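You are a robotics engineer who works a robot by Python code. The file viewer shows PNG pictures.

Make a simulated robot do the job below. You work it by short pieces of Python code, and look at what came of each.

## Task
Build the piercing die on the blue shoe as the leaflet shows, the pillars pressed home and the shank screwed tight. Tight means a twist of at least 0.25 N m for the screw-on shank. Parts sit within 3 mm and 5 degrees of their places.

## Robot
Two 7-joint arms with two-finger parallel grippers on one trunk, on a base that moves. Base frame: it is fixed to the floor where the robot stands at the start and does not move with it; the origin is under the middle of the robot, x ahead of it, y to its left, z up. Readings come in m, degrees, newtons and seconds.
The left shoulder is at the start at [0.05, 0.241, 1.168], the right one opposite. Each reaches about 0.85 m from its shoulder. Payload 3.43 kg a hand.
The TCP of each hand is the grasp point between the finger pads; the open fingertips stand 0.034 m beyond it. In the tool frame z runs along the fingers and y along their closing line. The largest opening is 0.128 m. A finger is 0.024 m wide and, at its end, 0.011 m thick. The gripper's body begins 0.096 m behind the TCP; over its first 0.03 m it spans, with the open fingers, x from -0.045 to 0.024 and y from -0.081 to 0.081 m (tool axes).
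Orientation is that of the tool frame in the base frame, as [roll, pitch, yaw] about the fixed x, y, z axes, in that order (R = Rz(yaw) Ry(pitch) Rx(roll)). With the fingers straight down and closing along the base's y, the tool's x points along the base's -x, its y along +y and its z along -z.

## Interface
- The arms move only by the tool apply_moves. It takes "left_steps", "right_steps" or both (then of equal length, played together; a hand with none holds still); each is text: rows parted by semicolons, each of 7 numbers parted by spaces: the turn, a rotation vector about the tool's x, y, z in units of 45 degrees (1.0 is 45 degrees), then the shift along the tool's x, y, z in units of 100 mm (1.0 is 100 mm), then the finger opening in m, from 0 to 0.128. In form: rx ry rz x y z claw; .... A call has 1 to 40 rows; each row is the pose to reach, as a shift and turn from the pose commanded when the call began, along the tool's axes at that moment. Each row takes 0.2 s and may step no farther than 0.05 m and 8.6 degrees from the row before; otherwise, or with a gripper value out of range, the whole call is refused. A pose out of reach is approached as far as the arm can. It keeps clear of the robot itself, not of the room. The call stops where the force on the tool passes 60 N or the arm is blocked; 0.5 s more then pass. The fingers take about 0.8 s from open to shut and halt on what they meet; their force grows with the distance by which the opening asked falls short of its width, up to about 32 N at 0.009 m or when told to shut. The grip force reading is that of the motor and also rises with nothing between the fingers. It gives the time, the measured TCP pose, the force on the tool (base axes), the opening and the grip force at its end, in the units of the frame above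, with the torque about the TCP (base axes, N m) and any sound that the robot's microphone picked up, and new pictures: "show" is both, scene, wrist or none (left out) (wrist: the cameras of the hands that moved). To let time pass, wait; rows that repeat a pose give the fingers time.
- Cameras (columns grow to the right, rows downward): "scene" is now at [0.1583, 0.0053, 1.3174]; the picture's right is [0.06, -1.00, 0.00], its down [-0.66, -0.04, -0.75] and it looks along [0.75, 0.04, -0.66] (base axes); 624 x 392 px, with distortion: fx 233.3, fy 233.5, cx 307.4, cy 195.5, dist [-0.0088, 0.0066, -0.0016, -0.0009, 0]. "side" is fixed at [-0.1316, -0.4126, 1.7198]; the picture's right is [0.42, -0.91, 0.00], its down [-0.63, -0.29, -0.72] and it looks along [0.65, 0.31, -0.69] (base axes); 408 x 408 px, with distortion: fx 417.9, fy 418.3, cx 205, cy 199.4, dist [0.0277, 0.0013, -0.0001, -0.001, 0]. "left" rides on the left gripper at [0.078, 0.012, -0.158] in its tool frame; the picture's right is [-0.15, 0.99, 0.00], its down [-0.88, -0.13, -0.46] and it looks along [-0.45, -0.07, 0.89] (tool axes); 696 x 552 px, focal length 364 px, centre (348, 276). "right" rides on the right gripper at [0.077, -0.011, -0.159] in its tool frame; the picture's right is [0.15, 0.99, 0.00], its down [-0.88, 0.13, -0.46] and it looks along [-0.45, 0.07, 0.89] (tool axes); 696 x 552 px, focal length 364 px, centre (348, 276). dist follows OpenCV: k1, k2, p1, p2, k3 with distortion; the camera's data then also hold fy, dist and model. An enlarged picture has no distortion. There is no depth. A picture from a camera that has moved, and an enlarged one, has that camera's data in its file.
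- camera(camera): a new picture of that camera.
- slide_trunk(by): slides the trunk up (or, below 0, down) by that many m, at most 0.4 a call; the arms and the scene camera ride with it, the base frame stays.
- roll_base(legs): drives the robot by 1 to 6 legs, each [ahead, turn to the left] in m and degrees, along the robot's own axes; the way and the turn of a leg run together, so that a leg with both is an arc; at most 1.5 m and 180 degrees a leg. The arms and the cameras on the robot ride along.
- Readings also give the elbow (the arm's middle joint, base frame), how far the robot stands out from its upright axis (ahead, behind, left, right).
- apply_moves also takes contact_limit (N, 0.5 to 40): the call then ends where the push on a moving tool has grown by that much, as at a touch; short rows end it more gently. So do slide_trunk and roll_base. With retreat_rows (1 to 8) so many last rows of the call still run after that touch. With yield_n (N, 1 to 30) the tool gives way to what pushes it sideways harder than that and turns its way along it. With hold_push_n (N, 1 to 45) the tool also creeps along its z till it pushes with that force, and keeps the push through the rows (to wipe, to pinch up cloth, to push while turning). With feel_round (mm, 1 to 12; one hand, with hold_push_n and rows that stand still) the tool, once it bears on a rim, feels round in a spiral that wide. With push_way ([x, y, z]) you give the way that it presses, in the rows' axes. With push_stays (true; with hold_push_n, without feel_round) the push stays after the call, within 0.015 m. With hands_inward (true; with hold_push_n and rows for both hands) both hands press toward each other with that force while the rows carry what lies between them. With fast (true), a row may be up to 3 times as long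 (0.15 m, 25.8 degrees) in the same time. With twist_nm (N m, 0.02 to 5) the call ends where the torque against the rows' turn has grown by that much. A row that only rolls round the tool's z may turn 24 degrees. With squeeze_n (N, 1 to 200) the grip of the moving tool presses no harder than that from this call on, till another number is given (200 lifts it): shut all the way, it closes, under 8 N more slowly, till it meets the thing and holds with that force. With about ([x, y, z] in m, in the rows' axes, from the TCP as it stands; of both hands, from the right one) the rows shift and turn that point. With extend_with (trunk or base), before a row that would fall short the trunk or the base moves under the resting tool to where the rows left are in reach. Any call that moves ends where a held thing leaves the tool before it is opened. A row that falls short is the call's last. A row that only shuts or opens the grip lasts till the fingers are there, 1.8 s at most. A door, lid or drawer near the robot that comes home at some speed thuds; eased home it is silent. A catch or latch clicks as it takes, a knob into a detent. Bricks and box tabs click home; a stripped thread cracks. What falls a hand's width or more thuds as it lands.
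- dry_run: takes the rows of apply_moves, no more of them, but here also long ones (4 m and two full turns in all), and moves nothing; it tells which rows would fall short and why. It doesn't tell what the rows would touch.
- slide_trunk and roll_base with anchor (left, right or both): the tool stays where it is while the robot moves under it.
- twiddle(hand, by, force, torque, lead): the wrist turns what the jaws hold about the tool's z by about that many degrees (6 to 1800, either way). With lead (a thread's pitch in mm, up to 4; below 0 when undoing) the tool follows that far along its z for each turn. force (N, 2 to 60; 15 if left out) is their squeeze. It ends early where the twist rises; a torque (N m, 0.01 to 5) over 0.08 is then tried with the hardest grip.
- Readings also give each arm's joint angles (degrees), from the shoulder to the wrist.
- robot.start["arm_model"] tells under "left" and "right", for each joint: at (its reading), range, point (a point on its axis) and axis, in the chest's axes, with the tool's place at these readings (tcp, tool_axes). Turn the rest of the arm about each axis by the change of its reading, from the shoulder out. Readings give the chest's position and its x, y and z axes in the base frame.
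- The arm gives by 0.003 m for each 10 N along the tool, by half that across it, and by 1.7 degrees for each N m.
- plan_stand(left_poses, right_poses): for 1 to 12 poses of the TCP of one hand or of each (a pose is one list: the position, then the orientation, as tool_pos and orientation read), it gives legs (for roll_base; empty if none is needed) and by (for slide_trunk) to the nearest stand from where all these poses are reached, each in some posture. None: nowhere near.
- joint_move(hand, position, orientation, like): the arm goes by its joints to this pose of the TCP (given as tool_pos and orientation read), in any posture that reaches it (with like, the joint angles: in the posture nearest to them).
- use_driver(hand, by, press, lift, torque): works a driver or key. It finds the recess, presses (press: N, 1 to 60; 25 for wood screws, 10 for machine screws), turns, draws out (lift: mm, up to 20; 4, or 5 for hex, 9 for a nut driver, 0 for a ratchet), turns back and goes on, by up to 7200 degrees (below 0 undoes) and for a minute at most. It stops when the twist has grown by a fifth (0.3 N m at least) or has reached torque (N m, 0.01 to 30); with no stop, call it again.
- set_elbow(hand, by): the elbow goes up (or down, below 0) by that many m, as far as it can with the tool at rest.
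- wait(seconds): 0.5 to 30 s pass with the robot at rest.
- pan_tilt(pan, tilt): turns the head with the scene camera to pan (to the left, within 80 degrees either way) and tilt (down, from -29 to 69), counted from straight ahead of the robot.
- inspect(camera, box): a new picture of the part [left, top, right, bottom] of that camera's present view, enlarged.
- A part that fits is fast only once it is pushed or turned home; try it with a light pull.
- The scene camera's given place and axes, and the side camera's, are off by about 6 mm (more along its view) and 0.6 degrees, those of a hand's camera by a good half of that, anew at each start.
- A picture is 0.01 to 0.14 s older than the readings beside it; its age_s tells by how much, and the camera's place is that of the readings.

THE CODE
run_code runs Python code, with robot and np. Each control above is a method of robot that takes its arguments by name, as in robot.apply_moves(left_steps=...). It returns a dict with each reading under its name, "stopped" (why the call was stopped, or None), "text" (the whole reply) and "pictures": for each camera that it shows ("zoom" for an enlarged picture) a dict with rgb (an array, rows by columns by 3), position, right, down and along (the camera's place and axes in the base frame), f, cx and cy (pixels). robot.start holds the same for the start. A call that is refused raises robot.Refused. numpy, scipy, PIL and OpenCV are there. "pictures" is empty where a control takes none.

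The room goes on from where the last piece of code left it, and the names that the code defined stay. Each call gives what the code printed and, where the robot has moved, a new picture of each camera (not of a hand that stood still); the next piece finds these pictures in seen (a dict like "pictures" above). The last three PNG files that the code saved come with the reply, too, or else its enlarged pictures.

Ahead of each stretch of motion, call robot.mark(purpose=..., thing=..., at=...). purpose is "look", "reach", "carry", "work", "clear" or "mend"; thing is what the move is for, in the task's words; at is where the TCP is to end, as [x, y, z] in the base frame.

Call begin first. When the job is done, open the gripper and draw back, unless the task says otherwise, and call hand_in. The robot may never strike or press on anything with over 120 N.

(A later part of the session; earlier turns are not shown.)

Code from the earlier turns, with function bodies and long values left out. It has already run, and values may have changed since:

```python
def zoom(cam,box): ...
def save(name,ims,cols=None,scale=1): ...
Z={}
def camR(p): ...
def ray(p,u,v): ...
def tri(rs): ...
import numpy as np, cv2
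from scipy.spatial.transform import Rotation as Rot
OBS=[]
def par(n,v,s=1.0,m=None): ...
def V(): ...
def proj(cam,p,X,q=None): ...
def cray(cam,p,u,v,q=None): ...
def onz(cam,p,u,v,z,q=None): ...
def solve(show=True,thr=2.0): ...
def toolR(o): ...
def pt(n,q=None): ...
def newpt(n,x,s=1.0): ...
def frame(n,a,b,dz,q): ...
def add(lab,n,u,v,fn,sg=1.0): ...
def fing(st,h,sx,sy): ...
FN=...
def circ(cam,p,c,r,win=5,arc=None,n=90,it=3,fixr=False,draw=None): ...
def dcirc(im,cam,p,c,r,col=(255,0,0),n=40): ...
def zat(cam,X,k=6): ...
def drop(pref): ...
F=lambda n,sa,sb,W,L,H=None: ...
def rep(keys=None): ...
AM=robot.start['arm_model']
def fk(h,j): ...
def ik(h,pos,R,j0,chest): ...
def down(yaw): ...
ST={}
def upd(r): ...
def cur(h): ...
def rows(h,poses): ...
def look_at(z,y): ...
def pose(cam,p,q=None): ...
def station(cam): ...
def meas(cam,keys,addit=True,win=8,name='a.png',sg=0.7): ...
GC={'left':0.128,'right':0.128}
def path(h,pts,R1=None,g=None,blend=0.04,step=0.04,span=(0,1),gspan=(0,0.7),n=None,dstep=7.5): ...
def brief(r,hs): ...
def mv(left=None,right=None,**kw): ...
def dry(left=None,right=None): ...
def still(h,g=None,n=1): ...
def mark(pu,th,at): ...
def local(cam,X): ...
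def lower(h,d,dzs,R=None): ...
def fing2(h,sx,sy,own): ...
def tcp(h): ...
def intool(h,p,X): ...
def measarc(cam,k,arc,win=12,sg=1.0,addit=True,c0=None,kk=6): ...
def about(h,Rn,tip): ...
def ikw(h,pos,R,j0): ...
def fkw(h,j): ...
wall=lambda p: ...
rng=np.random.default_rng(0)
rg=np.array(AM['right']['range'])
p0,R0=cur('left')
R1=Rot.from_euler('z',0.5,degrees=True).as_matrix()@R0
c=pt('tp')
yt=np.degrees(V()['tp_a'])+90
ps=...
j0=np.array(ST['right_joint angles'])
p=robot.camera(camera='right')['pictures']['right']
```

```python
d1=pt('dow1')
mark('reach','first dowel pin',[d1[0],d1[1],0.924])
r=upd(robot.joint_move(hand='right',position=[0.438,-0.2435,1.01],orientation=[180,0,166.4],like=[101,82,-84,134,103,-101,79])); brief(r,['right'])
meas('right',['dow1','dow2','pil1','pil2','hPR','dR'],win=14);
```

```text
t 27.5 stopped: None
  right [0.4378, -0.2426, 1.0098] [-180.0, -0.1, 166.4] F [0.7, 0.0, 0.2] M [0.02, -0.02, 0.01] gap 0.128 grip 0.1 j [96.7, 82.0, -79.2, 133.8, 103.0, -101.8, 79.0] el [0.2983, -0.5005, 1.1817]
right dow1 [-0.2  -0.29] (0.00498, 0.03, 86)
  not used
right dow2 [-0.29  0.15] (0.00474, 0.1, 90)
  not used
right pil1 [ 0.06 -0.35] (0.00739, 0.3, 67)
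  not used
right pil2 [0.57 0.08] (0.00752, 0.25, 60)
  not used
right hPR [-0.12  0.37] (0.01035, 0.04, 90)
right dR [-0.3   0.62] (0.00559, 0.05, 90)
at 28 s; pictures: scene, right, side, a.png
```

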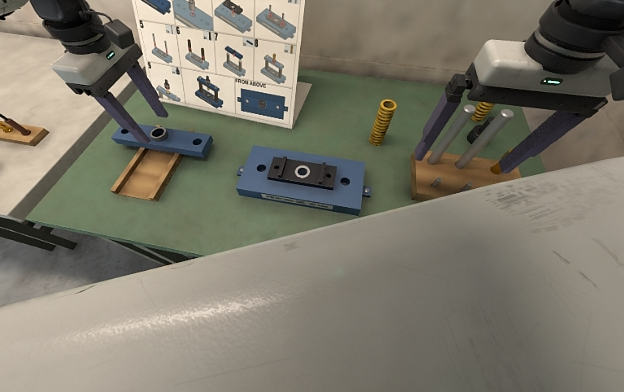

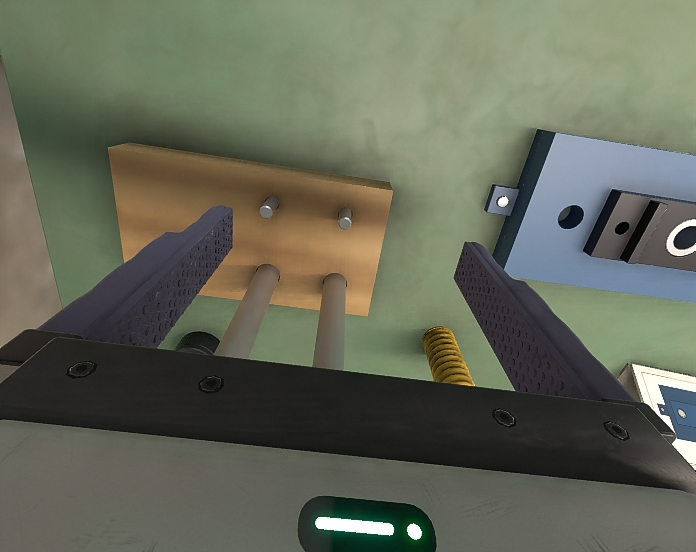

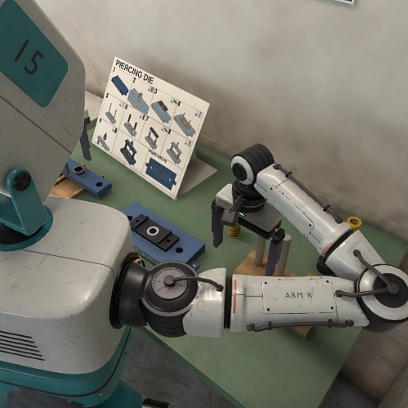

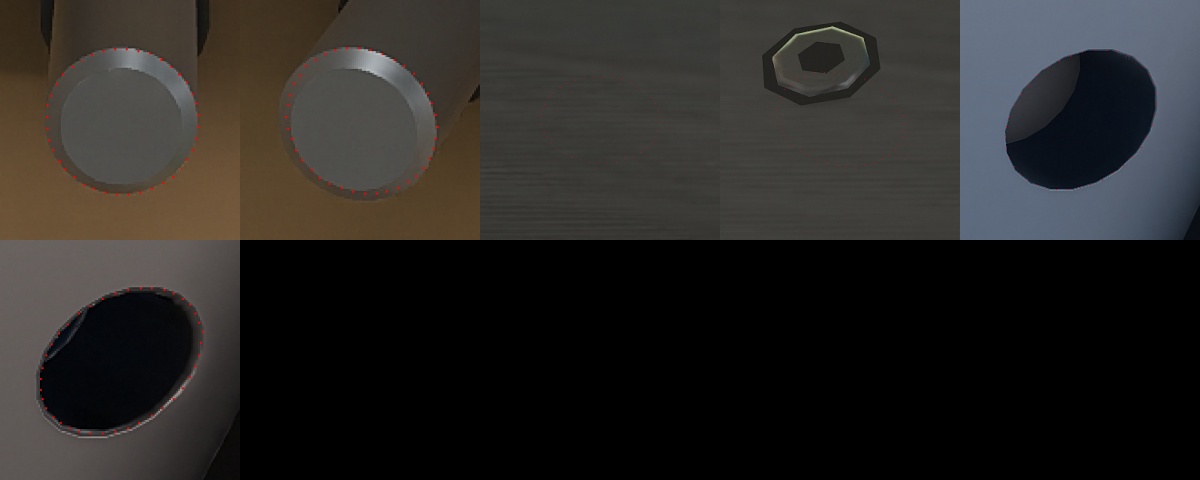

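```python
i1=measarc('right','dow1',(0,356),3); i2=measarc('right','dow2',(0,356),3)
sd=solve(thr=2.5); rep(['right','shoe','dow','pil','~right%.1f'%ST['time']])
ys=np.degrees(V()['shoe_a']); Rk=down(ys); off=cur('right')[0]-tcp('right'); print(off)
T=pt('dow1')+[0,0,0.021]-Rk@[0.004,0,0]+off
ps=path('right',[[T[0],T[1],0.96],T],Rk,0.026,step=0.022,gspan=(0,0.8)); ps+=[(ps[-1][0],Rk,0.0)]
if dry(right=ps):
    mv(right=ps)
    p=zat('right',pt('dow1'),6); im=p['rgb'].copy(); o=circ('right',p,pt('dow1')-[0,0,0.001],.005,14,draw=im); print(o,intool('right',p,o[0])); save('a.png',[im])
```

```text
dow1 [ 0.1652 -0.3626] (0.004, 0.03, 90)
dow2 [ 0.2404 -0.4015] (0.004, 0.03, 89)
cost 62.47150907228931 185
right_t0 0.6 (0.4) | right_w0 7.6 (2.5) | right_t1 1.3 (0.6) | right_w1 -3.5 (1.5) | right_t2 0.4 (0.8) | right_w2 -0.5 (1.0) | shoe_x 490.1 (0.4) | shoe_y 26.3 (0.3) | shoe_z 879.6 (0.9) | shoe_a -237.1 (1.0) | pil1_x 513.0 (1.3) | pil1_y -262.4 (1.1) | pil1_z 1023.9 (1.4) | pil2_x 498.7 (1.3) | pil2_y -320.6 (1.3) | pil2_z 1023.9 (1.4) | dow1_x 449.2 (0.5) | dow1_y -247.2 (0.4) | dow1_z 903.9 (1.0) | dow2_x 434.9 (0.5) | dow2_y -305.3 (0.4) | dow2_z 903.9 (1.0) | ~right27.5t0 0.0 (0.5) | ~right27.5w0 0.0 (0.8) | ~right27.5t1 -0.1 (0.4) | ~right27.5w1 -0.3 (0.8) | ~right27.5t2 0.6 (0.6) | ~right27.5w2 0.7 (0.7) | 
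[0.0006 0.0015 0.0006]
dry: every row is in reach
t 29.8 stopped: None
  right [0.4534, -0.247, 0.926] [-180.0, -0.1, 166.4] F [0.3, 0.0, 0.1] M [-0.01, 0.01, 0.0] gap 0.0084 grip 31.9 j [84.9, 82.8, -86.3, 132.6, 88.7, -89.5, 75.7] el [0.2926, -0.5038, 1.1654]
  > right joints allow a turn about the tool's z of: [90.0, -240.0]
(array([ 0.4488, -0.2465,  0.9029]), 0.00473, 0.15, 88) [ 0.0042 -0.      0.0212]
at 30 s; pictures: scene, right, side, a.png
```

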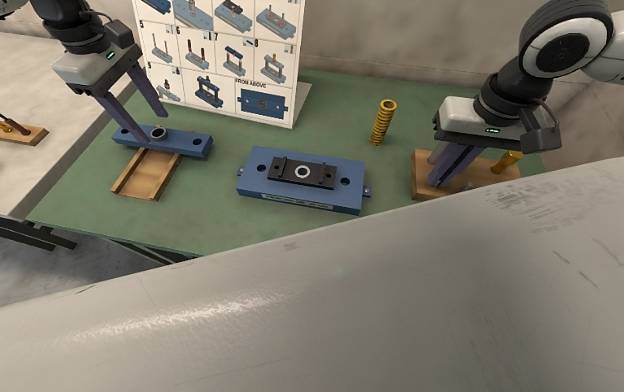

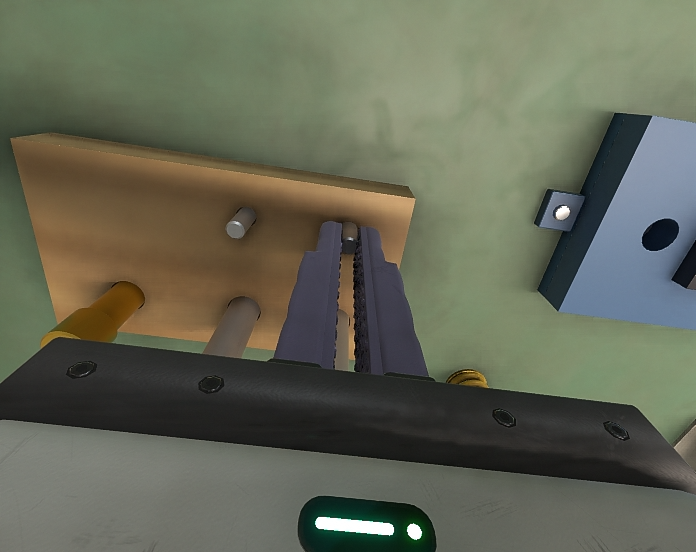

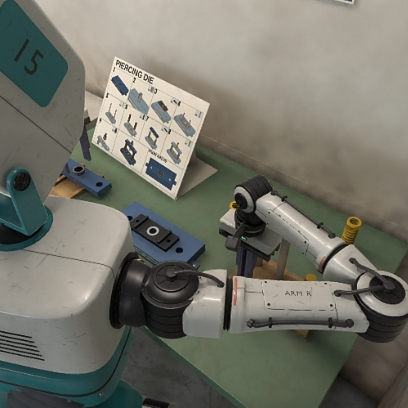

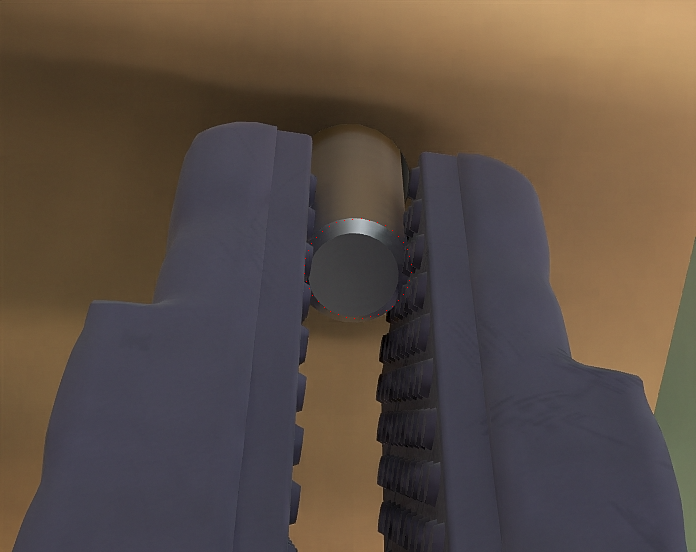

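```python
p0=cur('right')[0]; Rp=down(ys+90); H=FN['dL'](V()); T=H-Rp@[0.0042,0,0]; T[2]=0.968
ps=path('right',[[p0[0],p0[1],0.995],[T[0],T[1],0.995],T],Rp,blend=[0.035,0.022],span=(0.14,0.92))
if dry(right=ps):
    mark('carry','first dowel pin',[T[0],T[1],0.93]); mv(right=ps)
    meas('right',['hPR','dR','bs'],win=14)
    A=[zat(c,H+[0,0,0.015],6) for c in ('right','scene')]; save('b.png',A); save('c.png',[zat('side',H+[0,0,0.015],10)],scale=1.5)
```

```text
dry: every row is in reach
t 33.6 stopped: None
  right [0.5046, 0.085, 0.9677] [-179.9, 0.0, -103.6] F [0.5, 0.0, 0.3] M [0.01, 0.0, -0.01] gap 0.0084 grip 31.9 j [91.4, 15.4, -85.8, 93.1, 91.6, -94.5, 13.6] el [0.485, -0.2151, 1.1805]
  > right joints allow a turn about the tool's z of: [160.0, -180.0]
right hPR [ 0.84 -0.31] (0.01001, 0.19, 29)
  not used
right dR [-0.01 -1.24] (0.00577, 0.05, 83)
right bs [-0.2 -1.2] (0.01049, 0.1, 90)
at 34 s; pictures: scene, right, side, a.png, b.png, c.png
```

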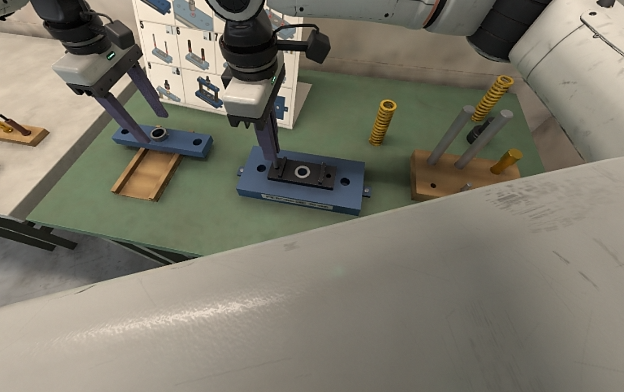

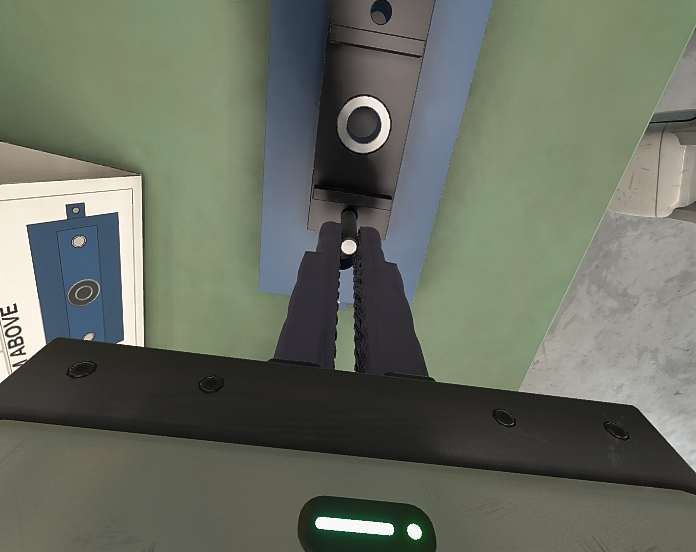

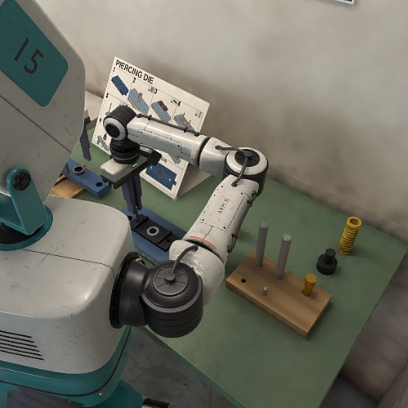

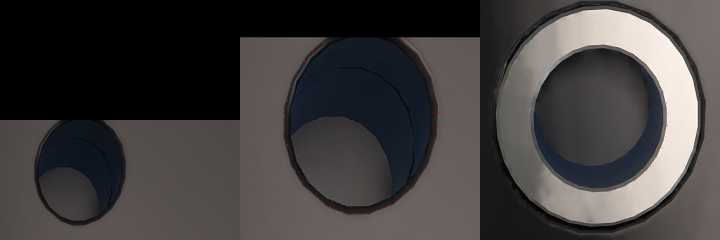

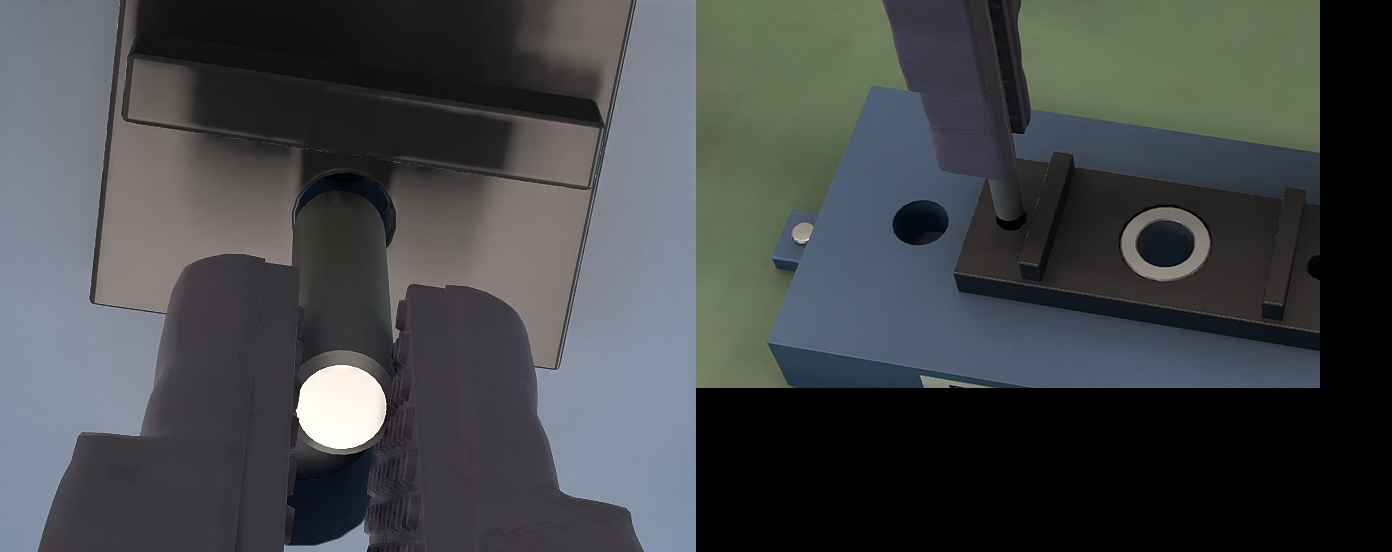

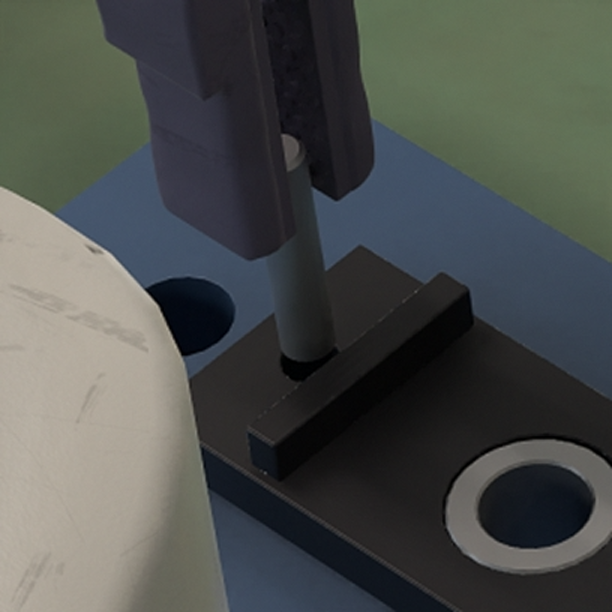

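```python
def near(cam,p,c,half=70):
    o,_=pose(cam,p); a=np.degrees(np.arctan2(o[1]-c[1],o[0]-c[0])); return (a-half,a+half)
def crop(im,cam,p,X,s=90,out=450):
    u,v=proj(cam,p,X).astype(int); pad=cv2.copyMakeBorder(im,s,s,s,s,0); return cv2.resize((255*(pad[v:v+2*s,u:u+2*s]/255.)**0.7).astype(np.uint8),(out,out),interpolation=cv2.INTER_CUBIC)
def endpos(cams,guess,r,wins,half=70,s=None):
    rs=[];ims=[]
    for cam,w in zip(cams,wins):
        p=zat(cam,guess,6); p['_st']=station(cam); im=p['rgb'].copy()
        o=circ(cam,p,guess,r,w,arc=near(cam,p,guess,half),fixr=True,draw=im); print(cam,o)
        rs.append(cray(cam,p,*proj(cam,p,o[0]))); ims.append(crop(im,cam,p,guess,s or int(2.2*r*p['f']/np.linalg.norm(guess-p['position']))))
    save('a.png',ims); return tri(rs) if len(rs)>1 else o
meas('scene',['hPL','hPR','dR'],win=5,name=None); sd=solve(thr=2.5)
t=tcp('right'); R=cur('right')[1]; g=t+R@[0.0042,0,0.0212+0.048]; print(t,g)
e=endpos(['right','scene'],g,.005,[6,3]); print(e,FN['dL'](V()))
```

```text
scene hPL [ 0.49 -0.14] (0.01023, 0.09, 90)
scene hPR [ 0.41 -0.08] (0.01028, 0.09, 90)
scene dR [ 0.19 -0.14] (0.0054, 0.09, 90)
cost 64.83783115453443 190
[0.5051 0.0844 0.967 ] [0.5042 0.0803 0.8978]
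right (array([0.5046, 0.0803, 0.8978]), 0.005, 0.03, 86)
scene (array([0.5025, 0.0808, 0.8978]), 0.005, 0.09, 90)
(array([0.5047, 0.0812, 0.8949]), [np.float64(0.0), np.float64(0.0)]) [0.5033 0.0808 0.8914]
at 34 s; pictures: a.png
```

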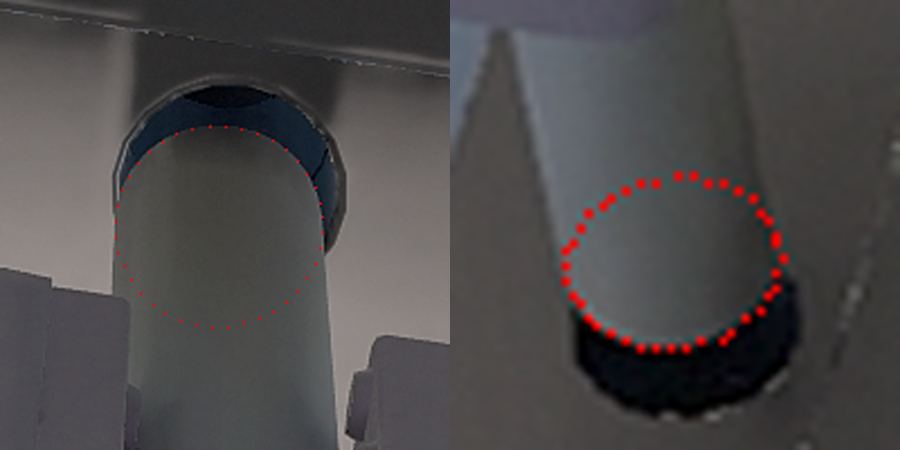

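```python
H=FN['dL'](V())
print(endpos(['scene'],H,.0054,[3]))
print(endpos(['right'],H+[0.0006,0,0],.0058,[6],half=85)); rep(['~right33','~scene33','shoe'])
```

```text
scene (array([0.5033, 0.0807, 0.8914]), 0.0054, 0.09, 90)
(array([0.5033, 0.0807, 0.8914]), 0.0054, 0.09, 90)
right (array([0.5041, 0.0811, 0.8914]), 0.0058, 0.09, 89)
(array([0.5041, 0.0811, 0.8914]), 0.0058, 0.09, 89)
shoe_x 490.2 (0.4) | shoe_y 26.2 (0.3) | shoe_z 879.4 (0.8) | shoe_a -236.7 (0.9) | ~right33.6t0 -0.2 (0.4) | ~right33.6w0 -0.2 (0.8) | ~right33.6t1 0.9 (0.4) | ~right33.6w1 -0.2 (0.8) | ~right33.6t2 0.4 (0.5) | ~right33.6w2 0.4 (0.8) | ~scene33.6t0 -0.1 (0.5) | ~scene33.6w0 -0.1 (0.7) | ~scene33.6t1 0.2 (0.5) | ~scene33.6w1 -0.0 (0.7) | ~scene33.6t2 -0.1 (0.6) | ~scene33.6w2 -0.1 (0.7) |
at 34 s; pictures: a.png
```

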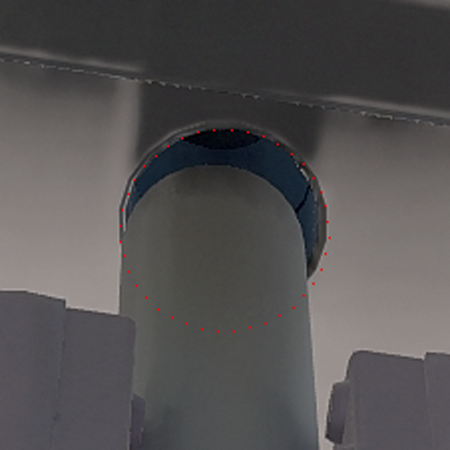

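```python
OBS[:]=[x for x in OBS if not (x[0].endswith('@33.6') and x[1]=='right')]
r=mv(right=lower('right',[-0.0005,-0.0001],[0.0015,0.0035,0.006,0.010,0.014,0.017,0.021,0.026,0.030,0.033,0.035,0.037,0.039]),contact_limit=6)
```

```text
t 37.0 stopped: stopped in row 13 (right hand): the force on the tool changed by as much as was asked; the commanded pose now lies on the row's line, as far along as the tool got
  right [0.5037, 0.0844, 0.9315] [-180.0, -0.1, -103.8] F [0.6, -0.5, 0.3] M [0.02, 0.0, -0.02] gap 0.0084 grip 32.0 j [87.9, 15.7, -87.8, 93.5, 88.1, -91.7, 13.7] el [0.4829, -0.2156, 1.1628]
  > right joints allow a turn about the tool's z of: [160.0, -180.0]
  > stopped in row 13 (right hand): the force on the tool changed by as much as was asked; the commanded pose now lies on the row's line, as far along as the tool got
at 37 s; pictures: scene, right, side
```

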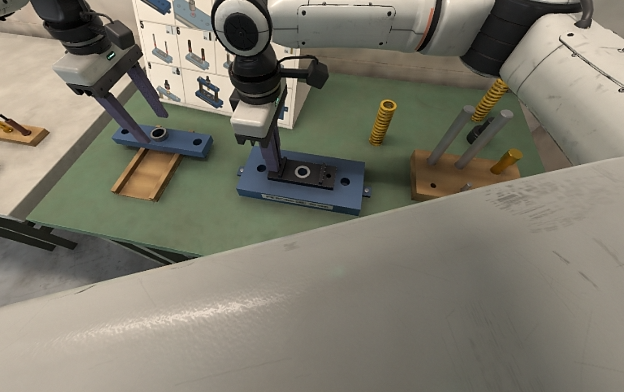

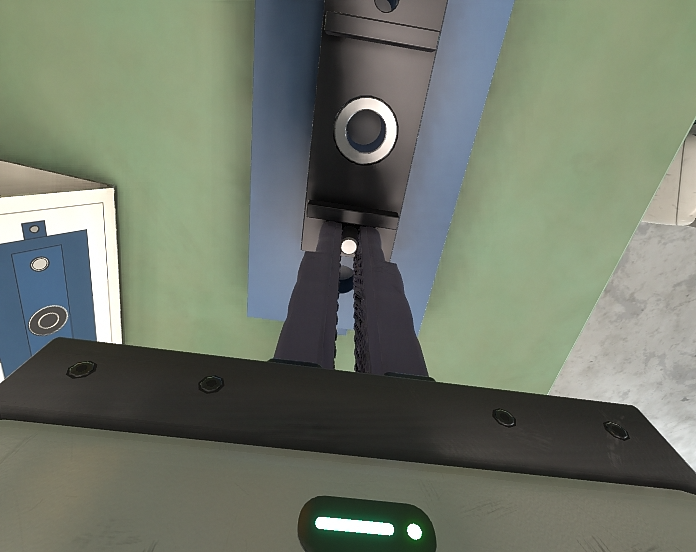

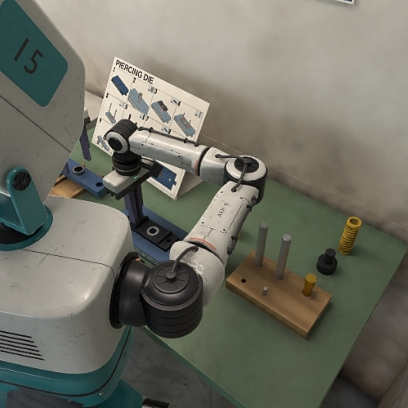

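```python
c=FN['dR'](V()); p=zat('right',c,6); im=p['rgb'].copy()
o=circ('right',p,c,.0058,14,arc=(0,150),fixr=True,draw=im); print(o)
for dz,col in ((0.032,(0,255,0)),(0.036,(255,255,0))): dcirc(im,'right',p,o[0]-[0,0,dz],.0052,col,60)
p2=Z['l_rib']; im2=p2['rgb'].copy(); c2=onz('left',p2,323,210,c[2]); o2=circ('left',p2,c2,.0057,3,fixr=True,draw=im2)
for dz,col in ((0.032,(0,255,0)),(0.036,(255,255,0))): dcirc(im2,'left',p2,o2[0]-[0,0,dz],.0052,col,40)
save('a.png',[crop(im,'right',p,c,100,600),crop(im2,'left',p2,c2,65,600)])
```

```text
(array([ 0.4762, -0.0296,  0.8914]), 0.0058, 0.03, 83)
at 37 s; pictures: a.png
```

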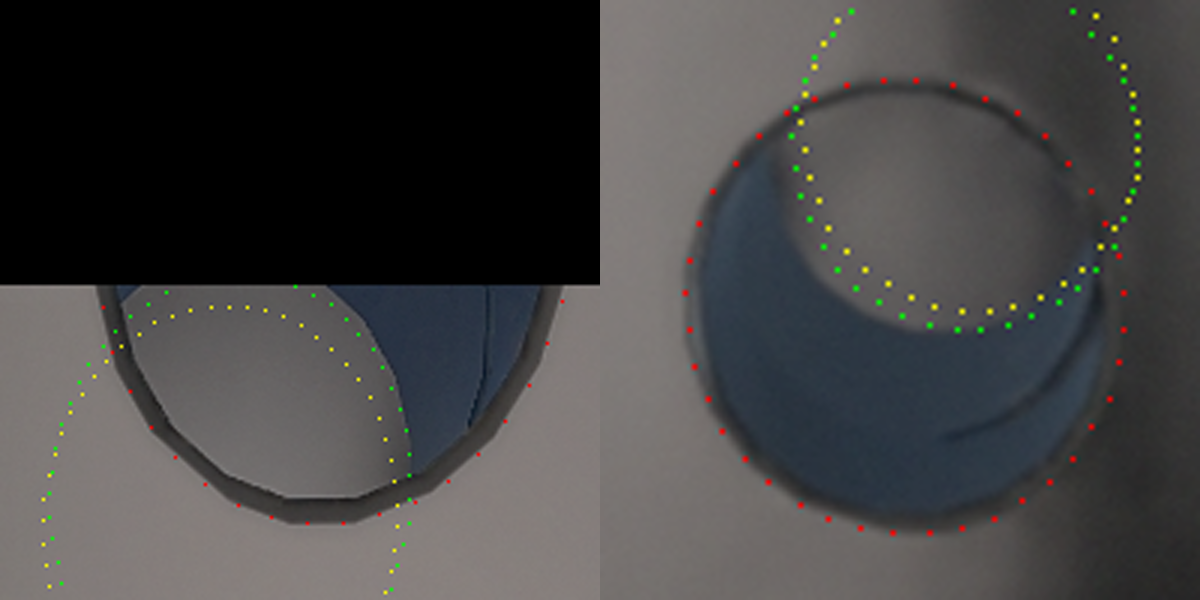

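```python
p0,R0=cur('right'); T=pt('dow2')-Rk@[-0.004,0,0]; T[2]=0.95
GC['right']=0.026
ps=[(p0,R0,0.026)]+path('right',[[p0[0],p0[1],0.985],[T[0],T[1],0.985],T],Rk,blend=[0.03,0.03],span=(0.1,0.9))
if dry(right=ps):
    mark('reach','second dowel pin',[T[0],T[1],0.925]); mv(right=ps)
    c=pt('dow2'); print(endpos(['right'],c-[0,0,0.001],.005,[14],half=178))
```

```text
dry: every row is in reach
t 41.2 stopped: None
  right [0.4323, -0.3058, 0.9495] [-180.0, 0.2, 166.6] F [0.0, -0.3, 0.4] M [0.03, -0.01, -0.01] gap 0.0252 grip 0.0 j [86.3, 96.4, -83.1, 134.6, 92.4, -91.9, 63.9] el [0.2295, -0.5245, 1.175]
  > right joints allow a turn about the tool's z of: [100.0, -230.0]
right (array([ 0.4358, -0.3051,  0.9028]), 0.005, 0.02, 90)
(array([ 0.4358, -0.3051,  0.9028]), 0.005, 0.02, 90)
at 41 s; pictures: scene, right, side, a.png
```

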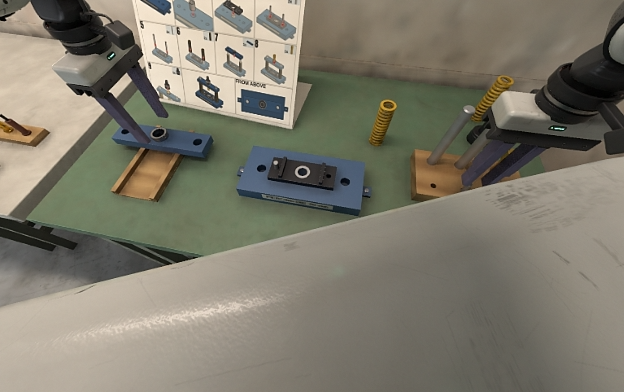

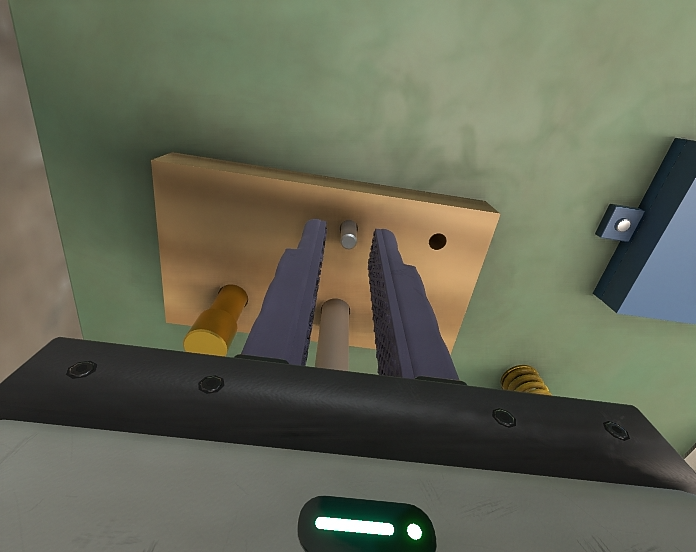

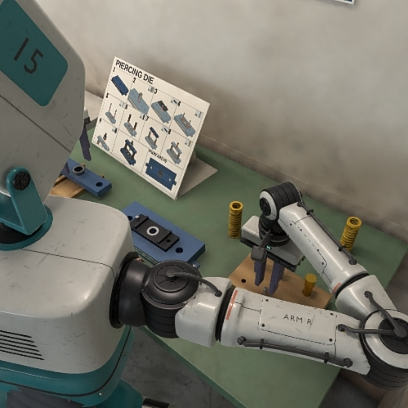

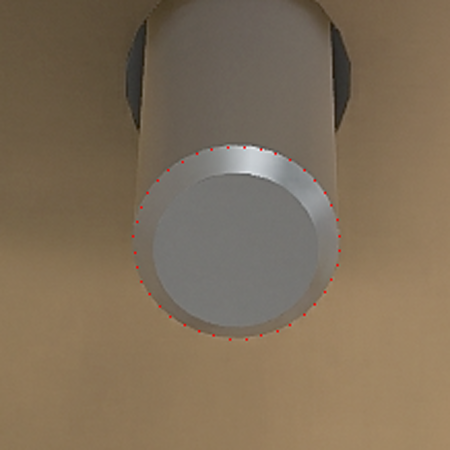

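```python
d=np.array([0.4358,-0.3051,0.9038+0.0205])-Rk@[-0.004,0,0]-tcp('right'); print(d)
ps=path('right',[cur('right')[0]+d],Rk,0.022,step=0.014); ps+=[(ps[-1][0],Rk,0.0)]
r=mv(right=ps)
assert 0.007<r['right_finger_gap']<0.011
p0=cur('right')[0]; H=FN['dR'](V()); T=H-Rp@[-0.004,0,0]; T[2]=0.968
ps=path('right',[[p0[0],p0[1],0.995],[T[0],T[1],0.995],T],Rp,blend=[0.035,0.022],span=(0.17,0.92))
def rel(hole,rh,end,re,cams=('right','scene'),wins=((14,14),(3,4)),half=(75,75),harc=None):
    "offset of a part's end from a hole, from both arcs in each picture"
    A=[];b=[];ims=[]
    for i,(cam,w) in enumerate(zip(cams,wins)):
        p=zat(cam,hole,6); p['_st']=station(cam); im=p['rgb'].copy()
        e=circ(cam,p,end,re,w[1],arc=near(cam,p,end,half[1]),fixr=True,draw=im)
        if rh is None: h=(np.array(hole),)
        else:
            h=circ(cam,p,hole,rh[i],w[0],arc=near(cam,p,hole,half[0]),fixr=True); dcirc(im,cam,p,h[0],rh[i],(0,255,0))
        o=pose(cam,p)[0]; sl=(e[0]-o)[:2]/(e[0]-o)[2]; print(cam,'end',e,'hole',h)
        for k in range(2): A.append([k==0,k==1,-sl[k]]); b.append((e[0]-h[0])[k])
        ims.append(crop(im,cam,p,hole,int(2.0*re*p['f']/np.linalg.norm(hole-o))))
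    x=np.linalg.lstsq(np.array(A,float),np.array(b),rcond=None)[0]; save('a.png',ims)
    print('offset mm',x[:2]*1000,'end z',end[2]+x[2],'res',(np.array(A,float)@x-b)*1000); return x
if dry(right=ps):
    mark('carry','second dowel pin',[T[0],T[1],0.931]); mv(right=ps)
    meas('right',['hPR'],win=16,name='b.png'); meas('scene',['hPR'],win=5,name=None); sd=solve(thr=2.5)
    g=tcp('right')+cur('right')[1]@[-0.004,0,0.071]
    rel(FN['dR'](V()),(.0058,.0054),g,.005,wins=((6,6),(3,3)))
```

```text
[-0.0005  0.0011 -0.0247]
t 43.1 stopped: None
  right [0.4318, -0.3039, 0.924] [-180.0, 0.3, 166.6] F [0.0, 0.0, 0.0] M [-0.01, 0.02, 0.01] gap 0.0083 grip 32.6 j [83.1, 96.2, -85.8, 134.8, 88.4, -87.5, 64.3] el [0.2278, -0.5231, 1.1757]
  > right joints allow a turn about the tool's z of: [100.0, -230.0]
dry: every row is in reach
t 47.2 stopped: None
  right [0.4786, -0.0322, 0.9695] [179.6, 0.1, -103.8] F [0.4, -0.5, 0.6] M [0.0, -0.02, 0.01] gap 0.0083 grip 32.4 j [89.7, 37.5, -83.0, 115.8, 93.1, -96.0, 14.5] el [0.4624, -0.331, 1.1747]
  > right joints allow a turn about the tool's z of: [160.0, -180.0]
right hPR [-0.5  -1.13] (0.01031, 0.05, 90)
scene hPR [ 0.36 -0.21] (0.01024, 0.09, 90)
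cost 63.92928057497028 190
right end (array([ 0.4786, -0.0281,  0.8986]), 0.005, 0.03, 76) hole (array([ 0.477 , -0.0281,  0.8914]), 0.0058, 0.06, 89)
scene end (array([ 0.479 , -0.0287,  0.8986]), 0.005, 0.09, 90) hole (array([ 0.4767, -0.0284,  0.8914]), 0.0054, 0.09, 90)
offset mm [ 1.6742 -0.2344] end z 0.8994641024781694 res [ 0.059   0.0795 -0.059  -0.0795]
at 47 s; pictures: scene, right, side, b.png, a.png
```

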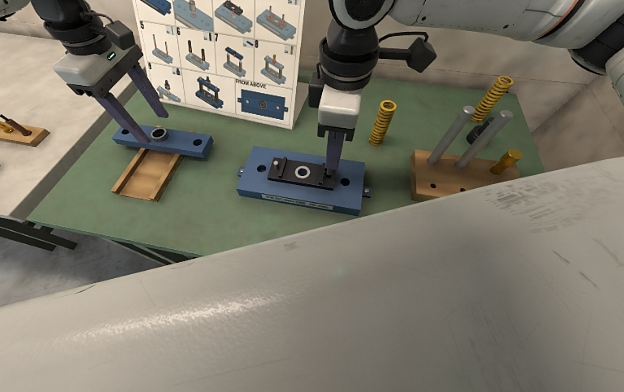

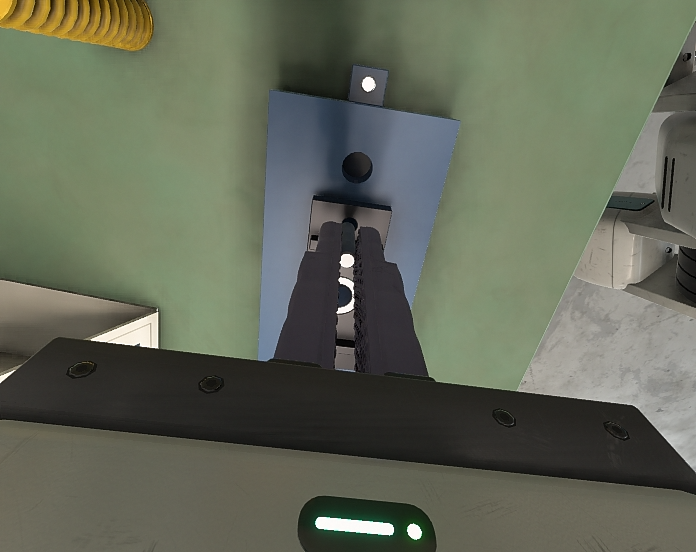

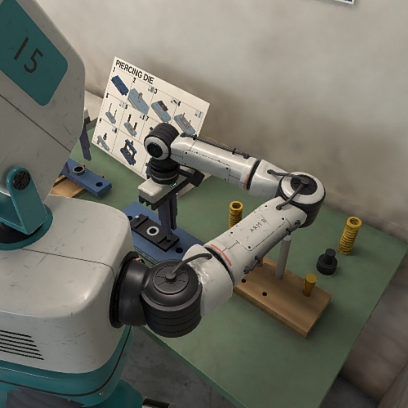

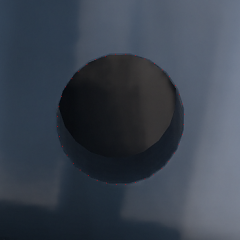

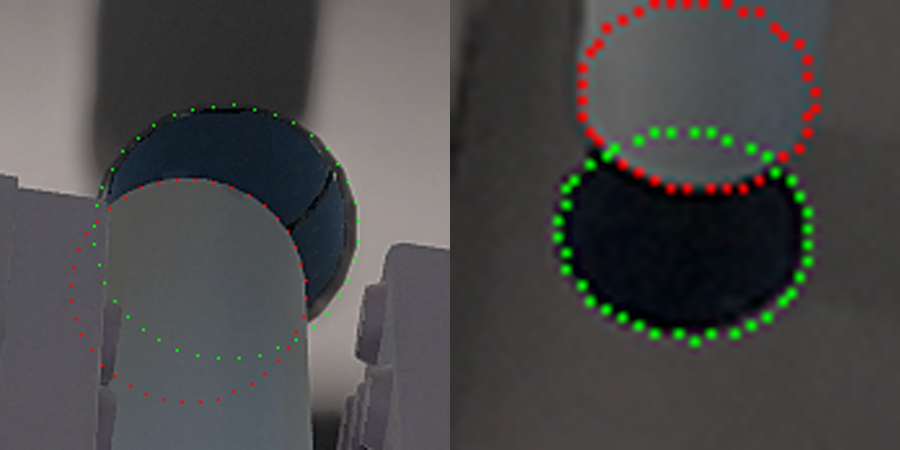

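```python
Rn=toolR([179.85,0.2,-103.8]); d=about('right',Rn,[-0.004,0,0.071])+[-0.00167,0.00023,0]; print(d)
r=mv(right=lower('right',d,[0.002,0.0045,0.007,0.009,0.013,0.017,0.020,0.024,0.029,0.033,0.036,0.038,0.040,0.042],Rn),contact_limit=6)
```

```text
[-0.002   0.0002 -0.    ]
t 50.2 stopped: None
  right [0.4761, -0.0319, 0.9305] [-179.7, 0.3, -103.6] F [0.6, -1.0, 5.1] M [-0.02, 0.03, 0.02] gap 0.0083 grip 31.9 j [85.5, 37.8, -85.9, 117.0, 87.2, -92.6, 15.0] el [0.4637, -0.3337, 1.1498]
  > right joints allow a turn about the tool's z of: [160.0, -180.0]
at 50 s; pictures: scene, right, side
```

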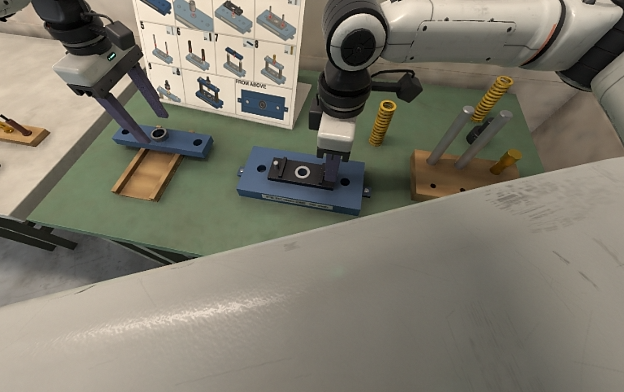

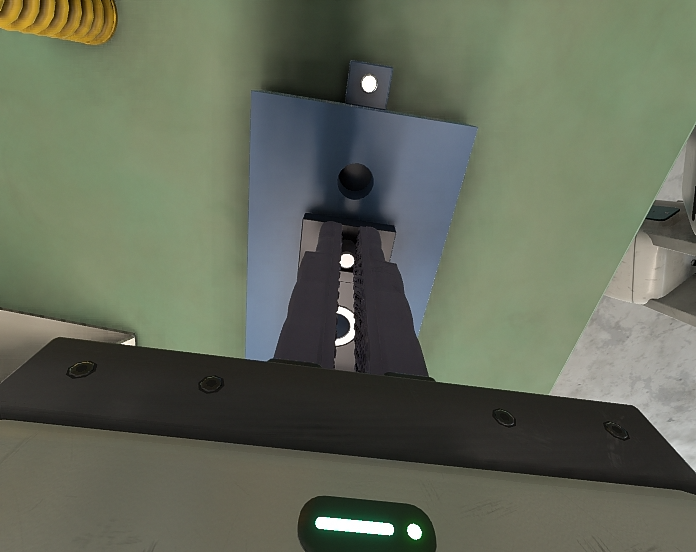

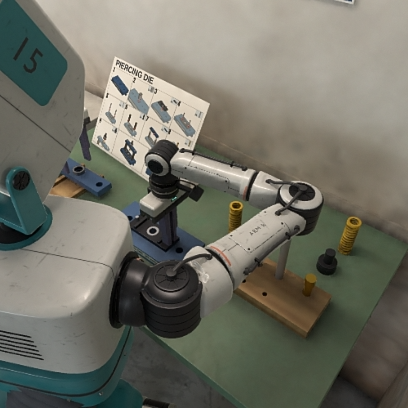

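```python
p0,R0=cur('right'); T=pt('pil1').copy(); T[2]=0.98; ey=np.array([-np.sin(np.radians(ys)),np.cos(np.radians(ys)),0])
GC['right']=0.026
ps=[(p0+[0,0,0.002],R0,0.026)]+path('right',[[p0[0],p0[1],0.982],T+0.09*ey+[0,0,.002],T+[0,0,.002]],Rp,0.05,blend=[0.035,0.04])
if dry(right=ps):
    mark('reach','first pillar',T); mv(right=ps)
    meas('right',['pil1','pil2','punch'],win=14)
    meas('scene',['pil1','pil2'],win=4,name='b.png',addit=False)
```

```text
dry: every row is in reach
t 52.8 stopped: None
  right [0.5118, -0.264, 0.9794] [179.7, -0.2, -103.6] F [0.5, 0.5, -0.3] M [0.02, 0.0, 0.0] gap 0.0509 grip 0.0 j [88.0, 77.4, -78.9, 118.7, 94.2, -98.5, -22.6] el [0.3178, -0.4896, 1.1701]
  > right joints allow a turn about the tool's z of: [190.0, -150.0]
right pil1 [0.19 0.26] (0.00794, 0.02, 90)
right pil2 [0.2  0.47] (0.00797, 0.02, 90)
right punch [-0.08 -0.45] (0.0116, 0.14, 35)
  not used
scene pil1 [ 0.21 -0.1 ] (0.00792, 0.07, 61)
scene pil2 [ 0.25 -0.2 ] (0.00796, 0.07, 86)
at 53 s; pictures: scene, right, side, a.png, b.png
```

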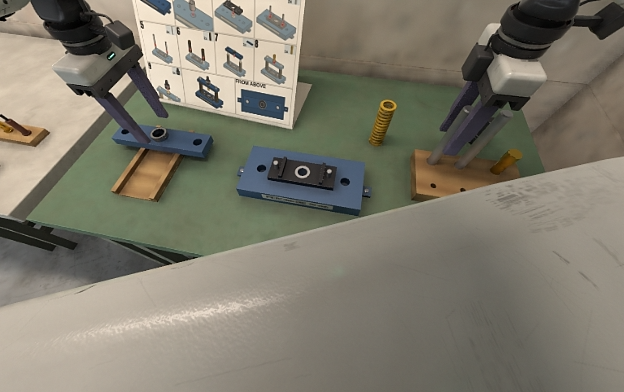

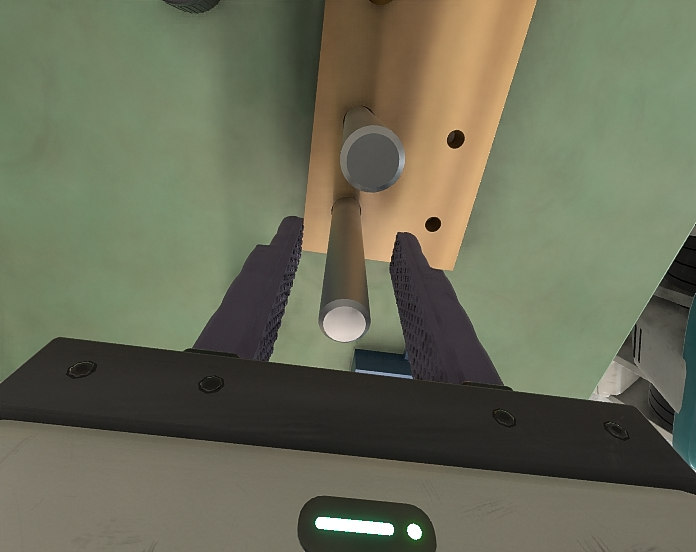

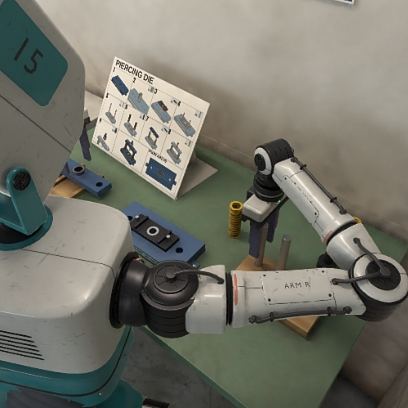

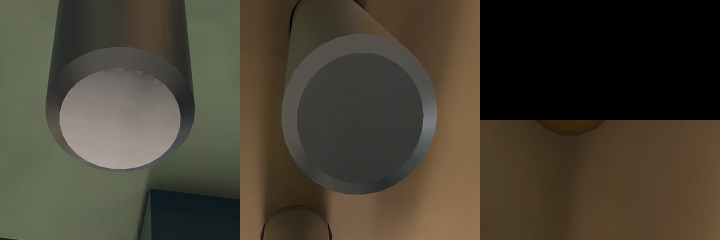

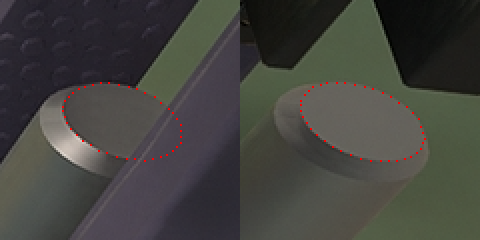

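```python
sd=solve(thr=2.5); d=pt('pil1')-tcp('right'); print(d); top_in=d[2]; d[2]=0
Rn=toolR([179.9,-0.05,-103.6]); T=cur('right')[0]+d
r=mv(right=[(T,Rn,0.036),(T,Rn,0.0)])
assert 0.016<r['right_finger_gap']<0.022
p0=cur('right')[0]; H=FN['hPL'](V()); T=H.copy(); T[2]=1.0135
ps=path('right',[[p0[0],p0[1],1.06],[T[0],T[1],1.06],T],Rp,blend=[0.04,0.025])
if dry(right=ps):
    mark('carry','first pillar',[T[0],T[1],0.987]); mv(right=ps)
    meas('right',['bs'],win=16,name='b.png'); sd=solve(thr=2.5)
    g=tcp('right')+cur('right')[1]@[0,0,0.170-top_in]; print(g)
    x=rel(FN['hPL'](V()),(.0102,.0102),g,.010,wins=((6,8),(3,3)))
```

```text
cost 64.09598466193826 192
[0.0013 0.0009 0.0448]
t 53.9 stopped: None
  right [0.5139, -0.2618, 0.9792] [179.7, 0.1, -103.6] F [0.2, 0.0, -0.7] M [-0.04, -0.03, 0.02] gap 0.0196 grip 31.9 j [87.8, 77.4, -78.8, 118.4, 94.3, -98.2, -22.9] el [0.3178, -0.4896, 1.1701]
  > right joints allow a turn about the tool's z of: [190.0, -150.0]
dry: every row is in reach
t 57.4 stopped: None
  right [0.5126, 0.1147, 1.0115] [-179.8, -0.1, -103.7] F [0.3, -1.4, -4.4] M [0.0, 0.0, -0.01] gap 0.0196 grip 32.2 j [98.9, 9.3, -87.2, 84.1, 98.2, -95.1, 11.2] el [0.4788, -0.1823, 1.2203]
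  > right joints allow a turn about the tool's z of: [160.0, -180.0]
right bs [ 0.14 -0.2 ] (0.01062, 0.03, 90)
cost 64.12989850486315 193
[0.5129 0.1147 0.8852]
right end (array([0.5124, 0.1156, 0.8852]), 0.01, 0.03, 86) hole (array([0.5123, 0.1154, 0.8794]), 0.0102, 0.06, 90)
scene end (array([0.5139, 0.1157, 0.8852]), 0.01, 0.07, 87) hole (array([0.512 , 0.1157, 0.8794]), 0.0102, 0.09, 90)
offset mm [ 0.0439 -0.519 ] end z 0.8876264260664765 res [-0.002  -0.0291  0.002   0.0291]
at 57 s; pictures: scene, right, side, b.png, a.png
```

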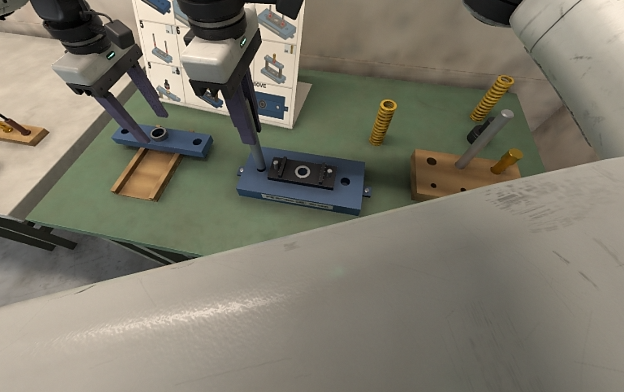

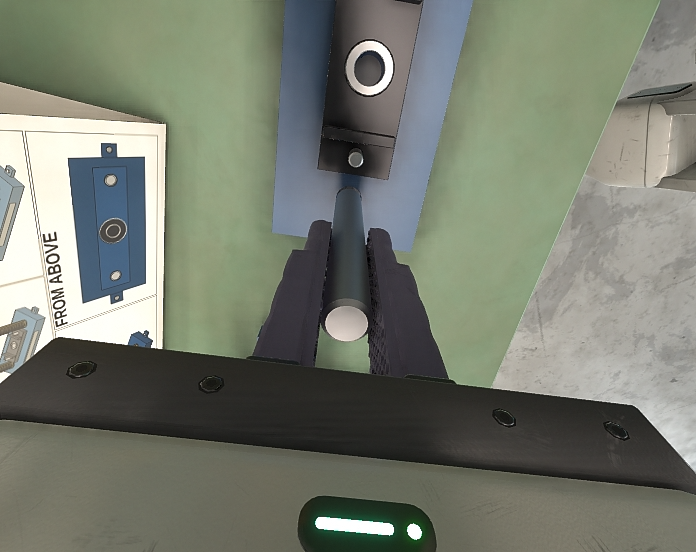

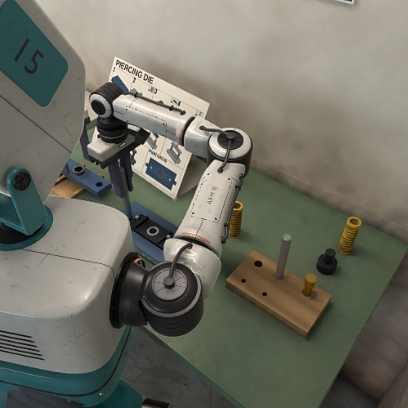

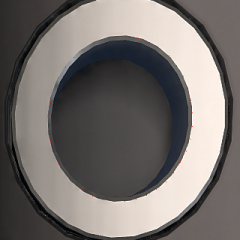

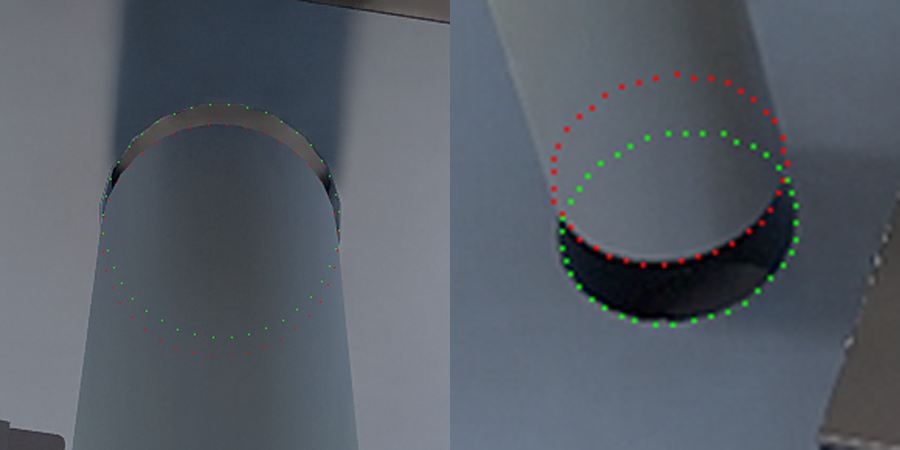

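```python
z0=cur('right')[0][2]
r=mv(right=lower('right',[0,0.0005],[0.002,0.0045,0.007,0.010,0.013,0.016,0.019,0.022,0.025,0.027,0.029]),contact_limit=12)
print(z0-cur('right')[0][2])
```

```text
t 59.9 stopped: None
  right [0.512, 0.1161, 0.9866] [-179.8, -0.1, -103.7] F [-0.4, -1.0, 4.0] M [-0.07, 0.04, 0.01] gap 0.0196 grip 32.0 j [96.4, 9.4, -88.6, 84.8, 95.9, -93.1, 11.4] el [0.4821, -0.1826, 1.2056]
  > right joints allow a turn about the tool's z of: [160.0, -180.0]
0.024900000000000033
at 60 s; pictures: scene, right, side
```

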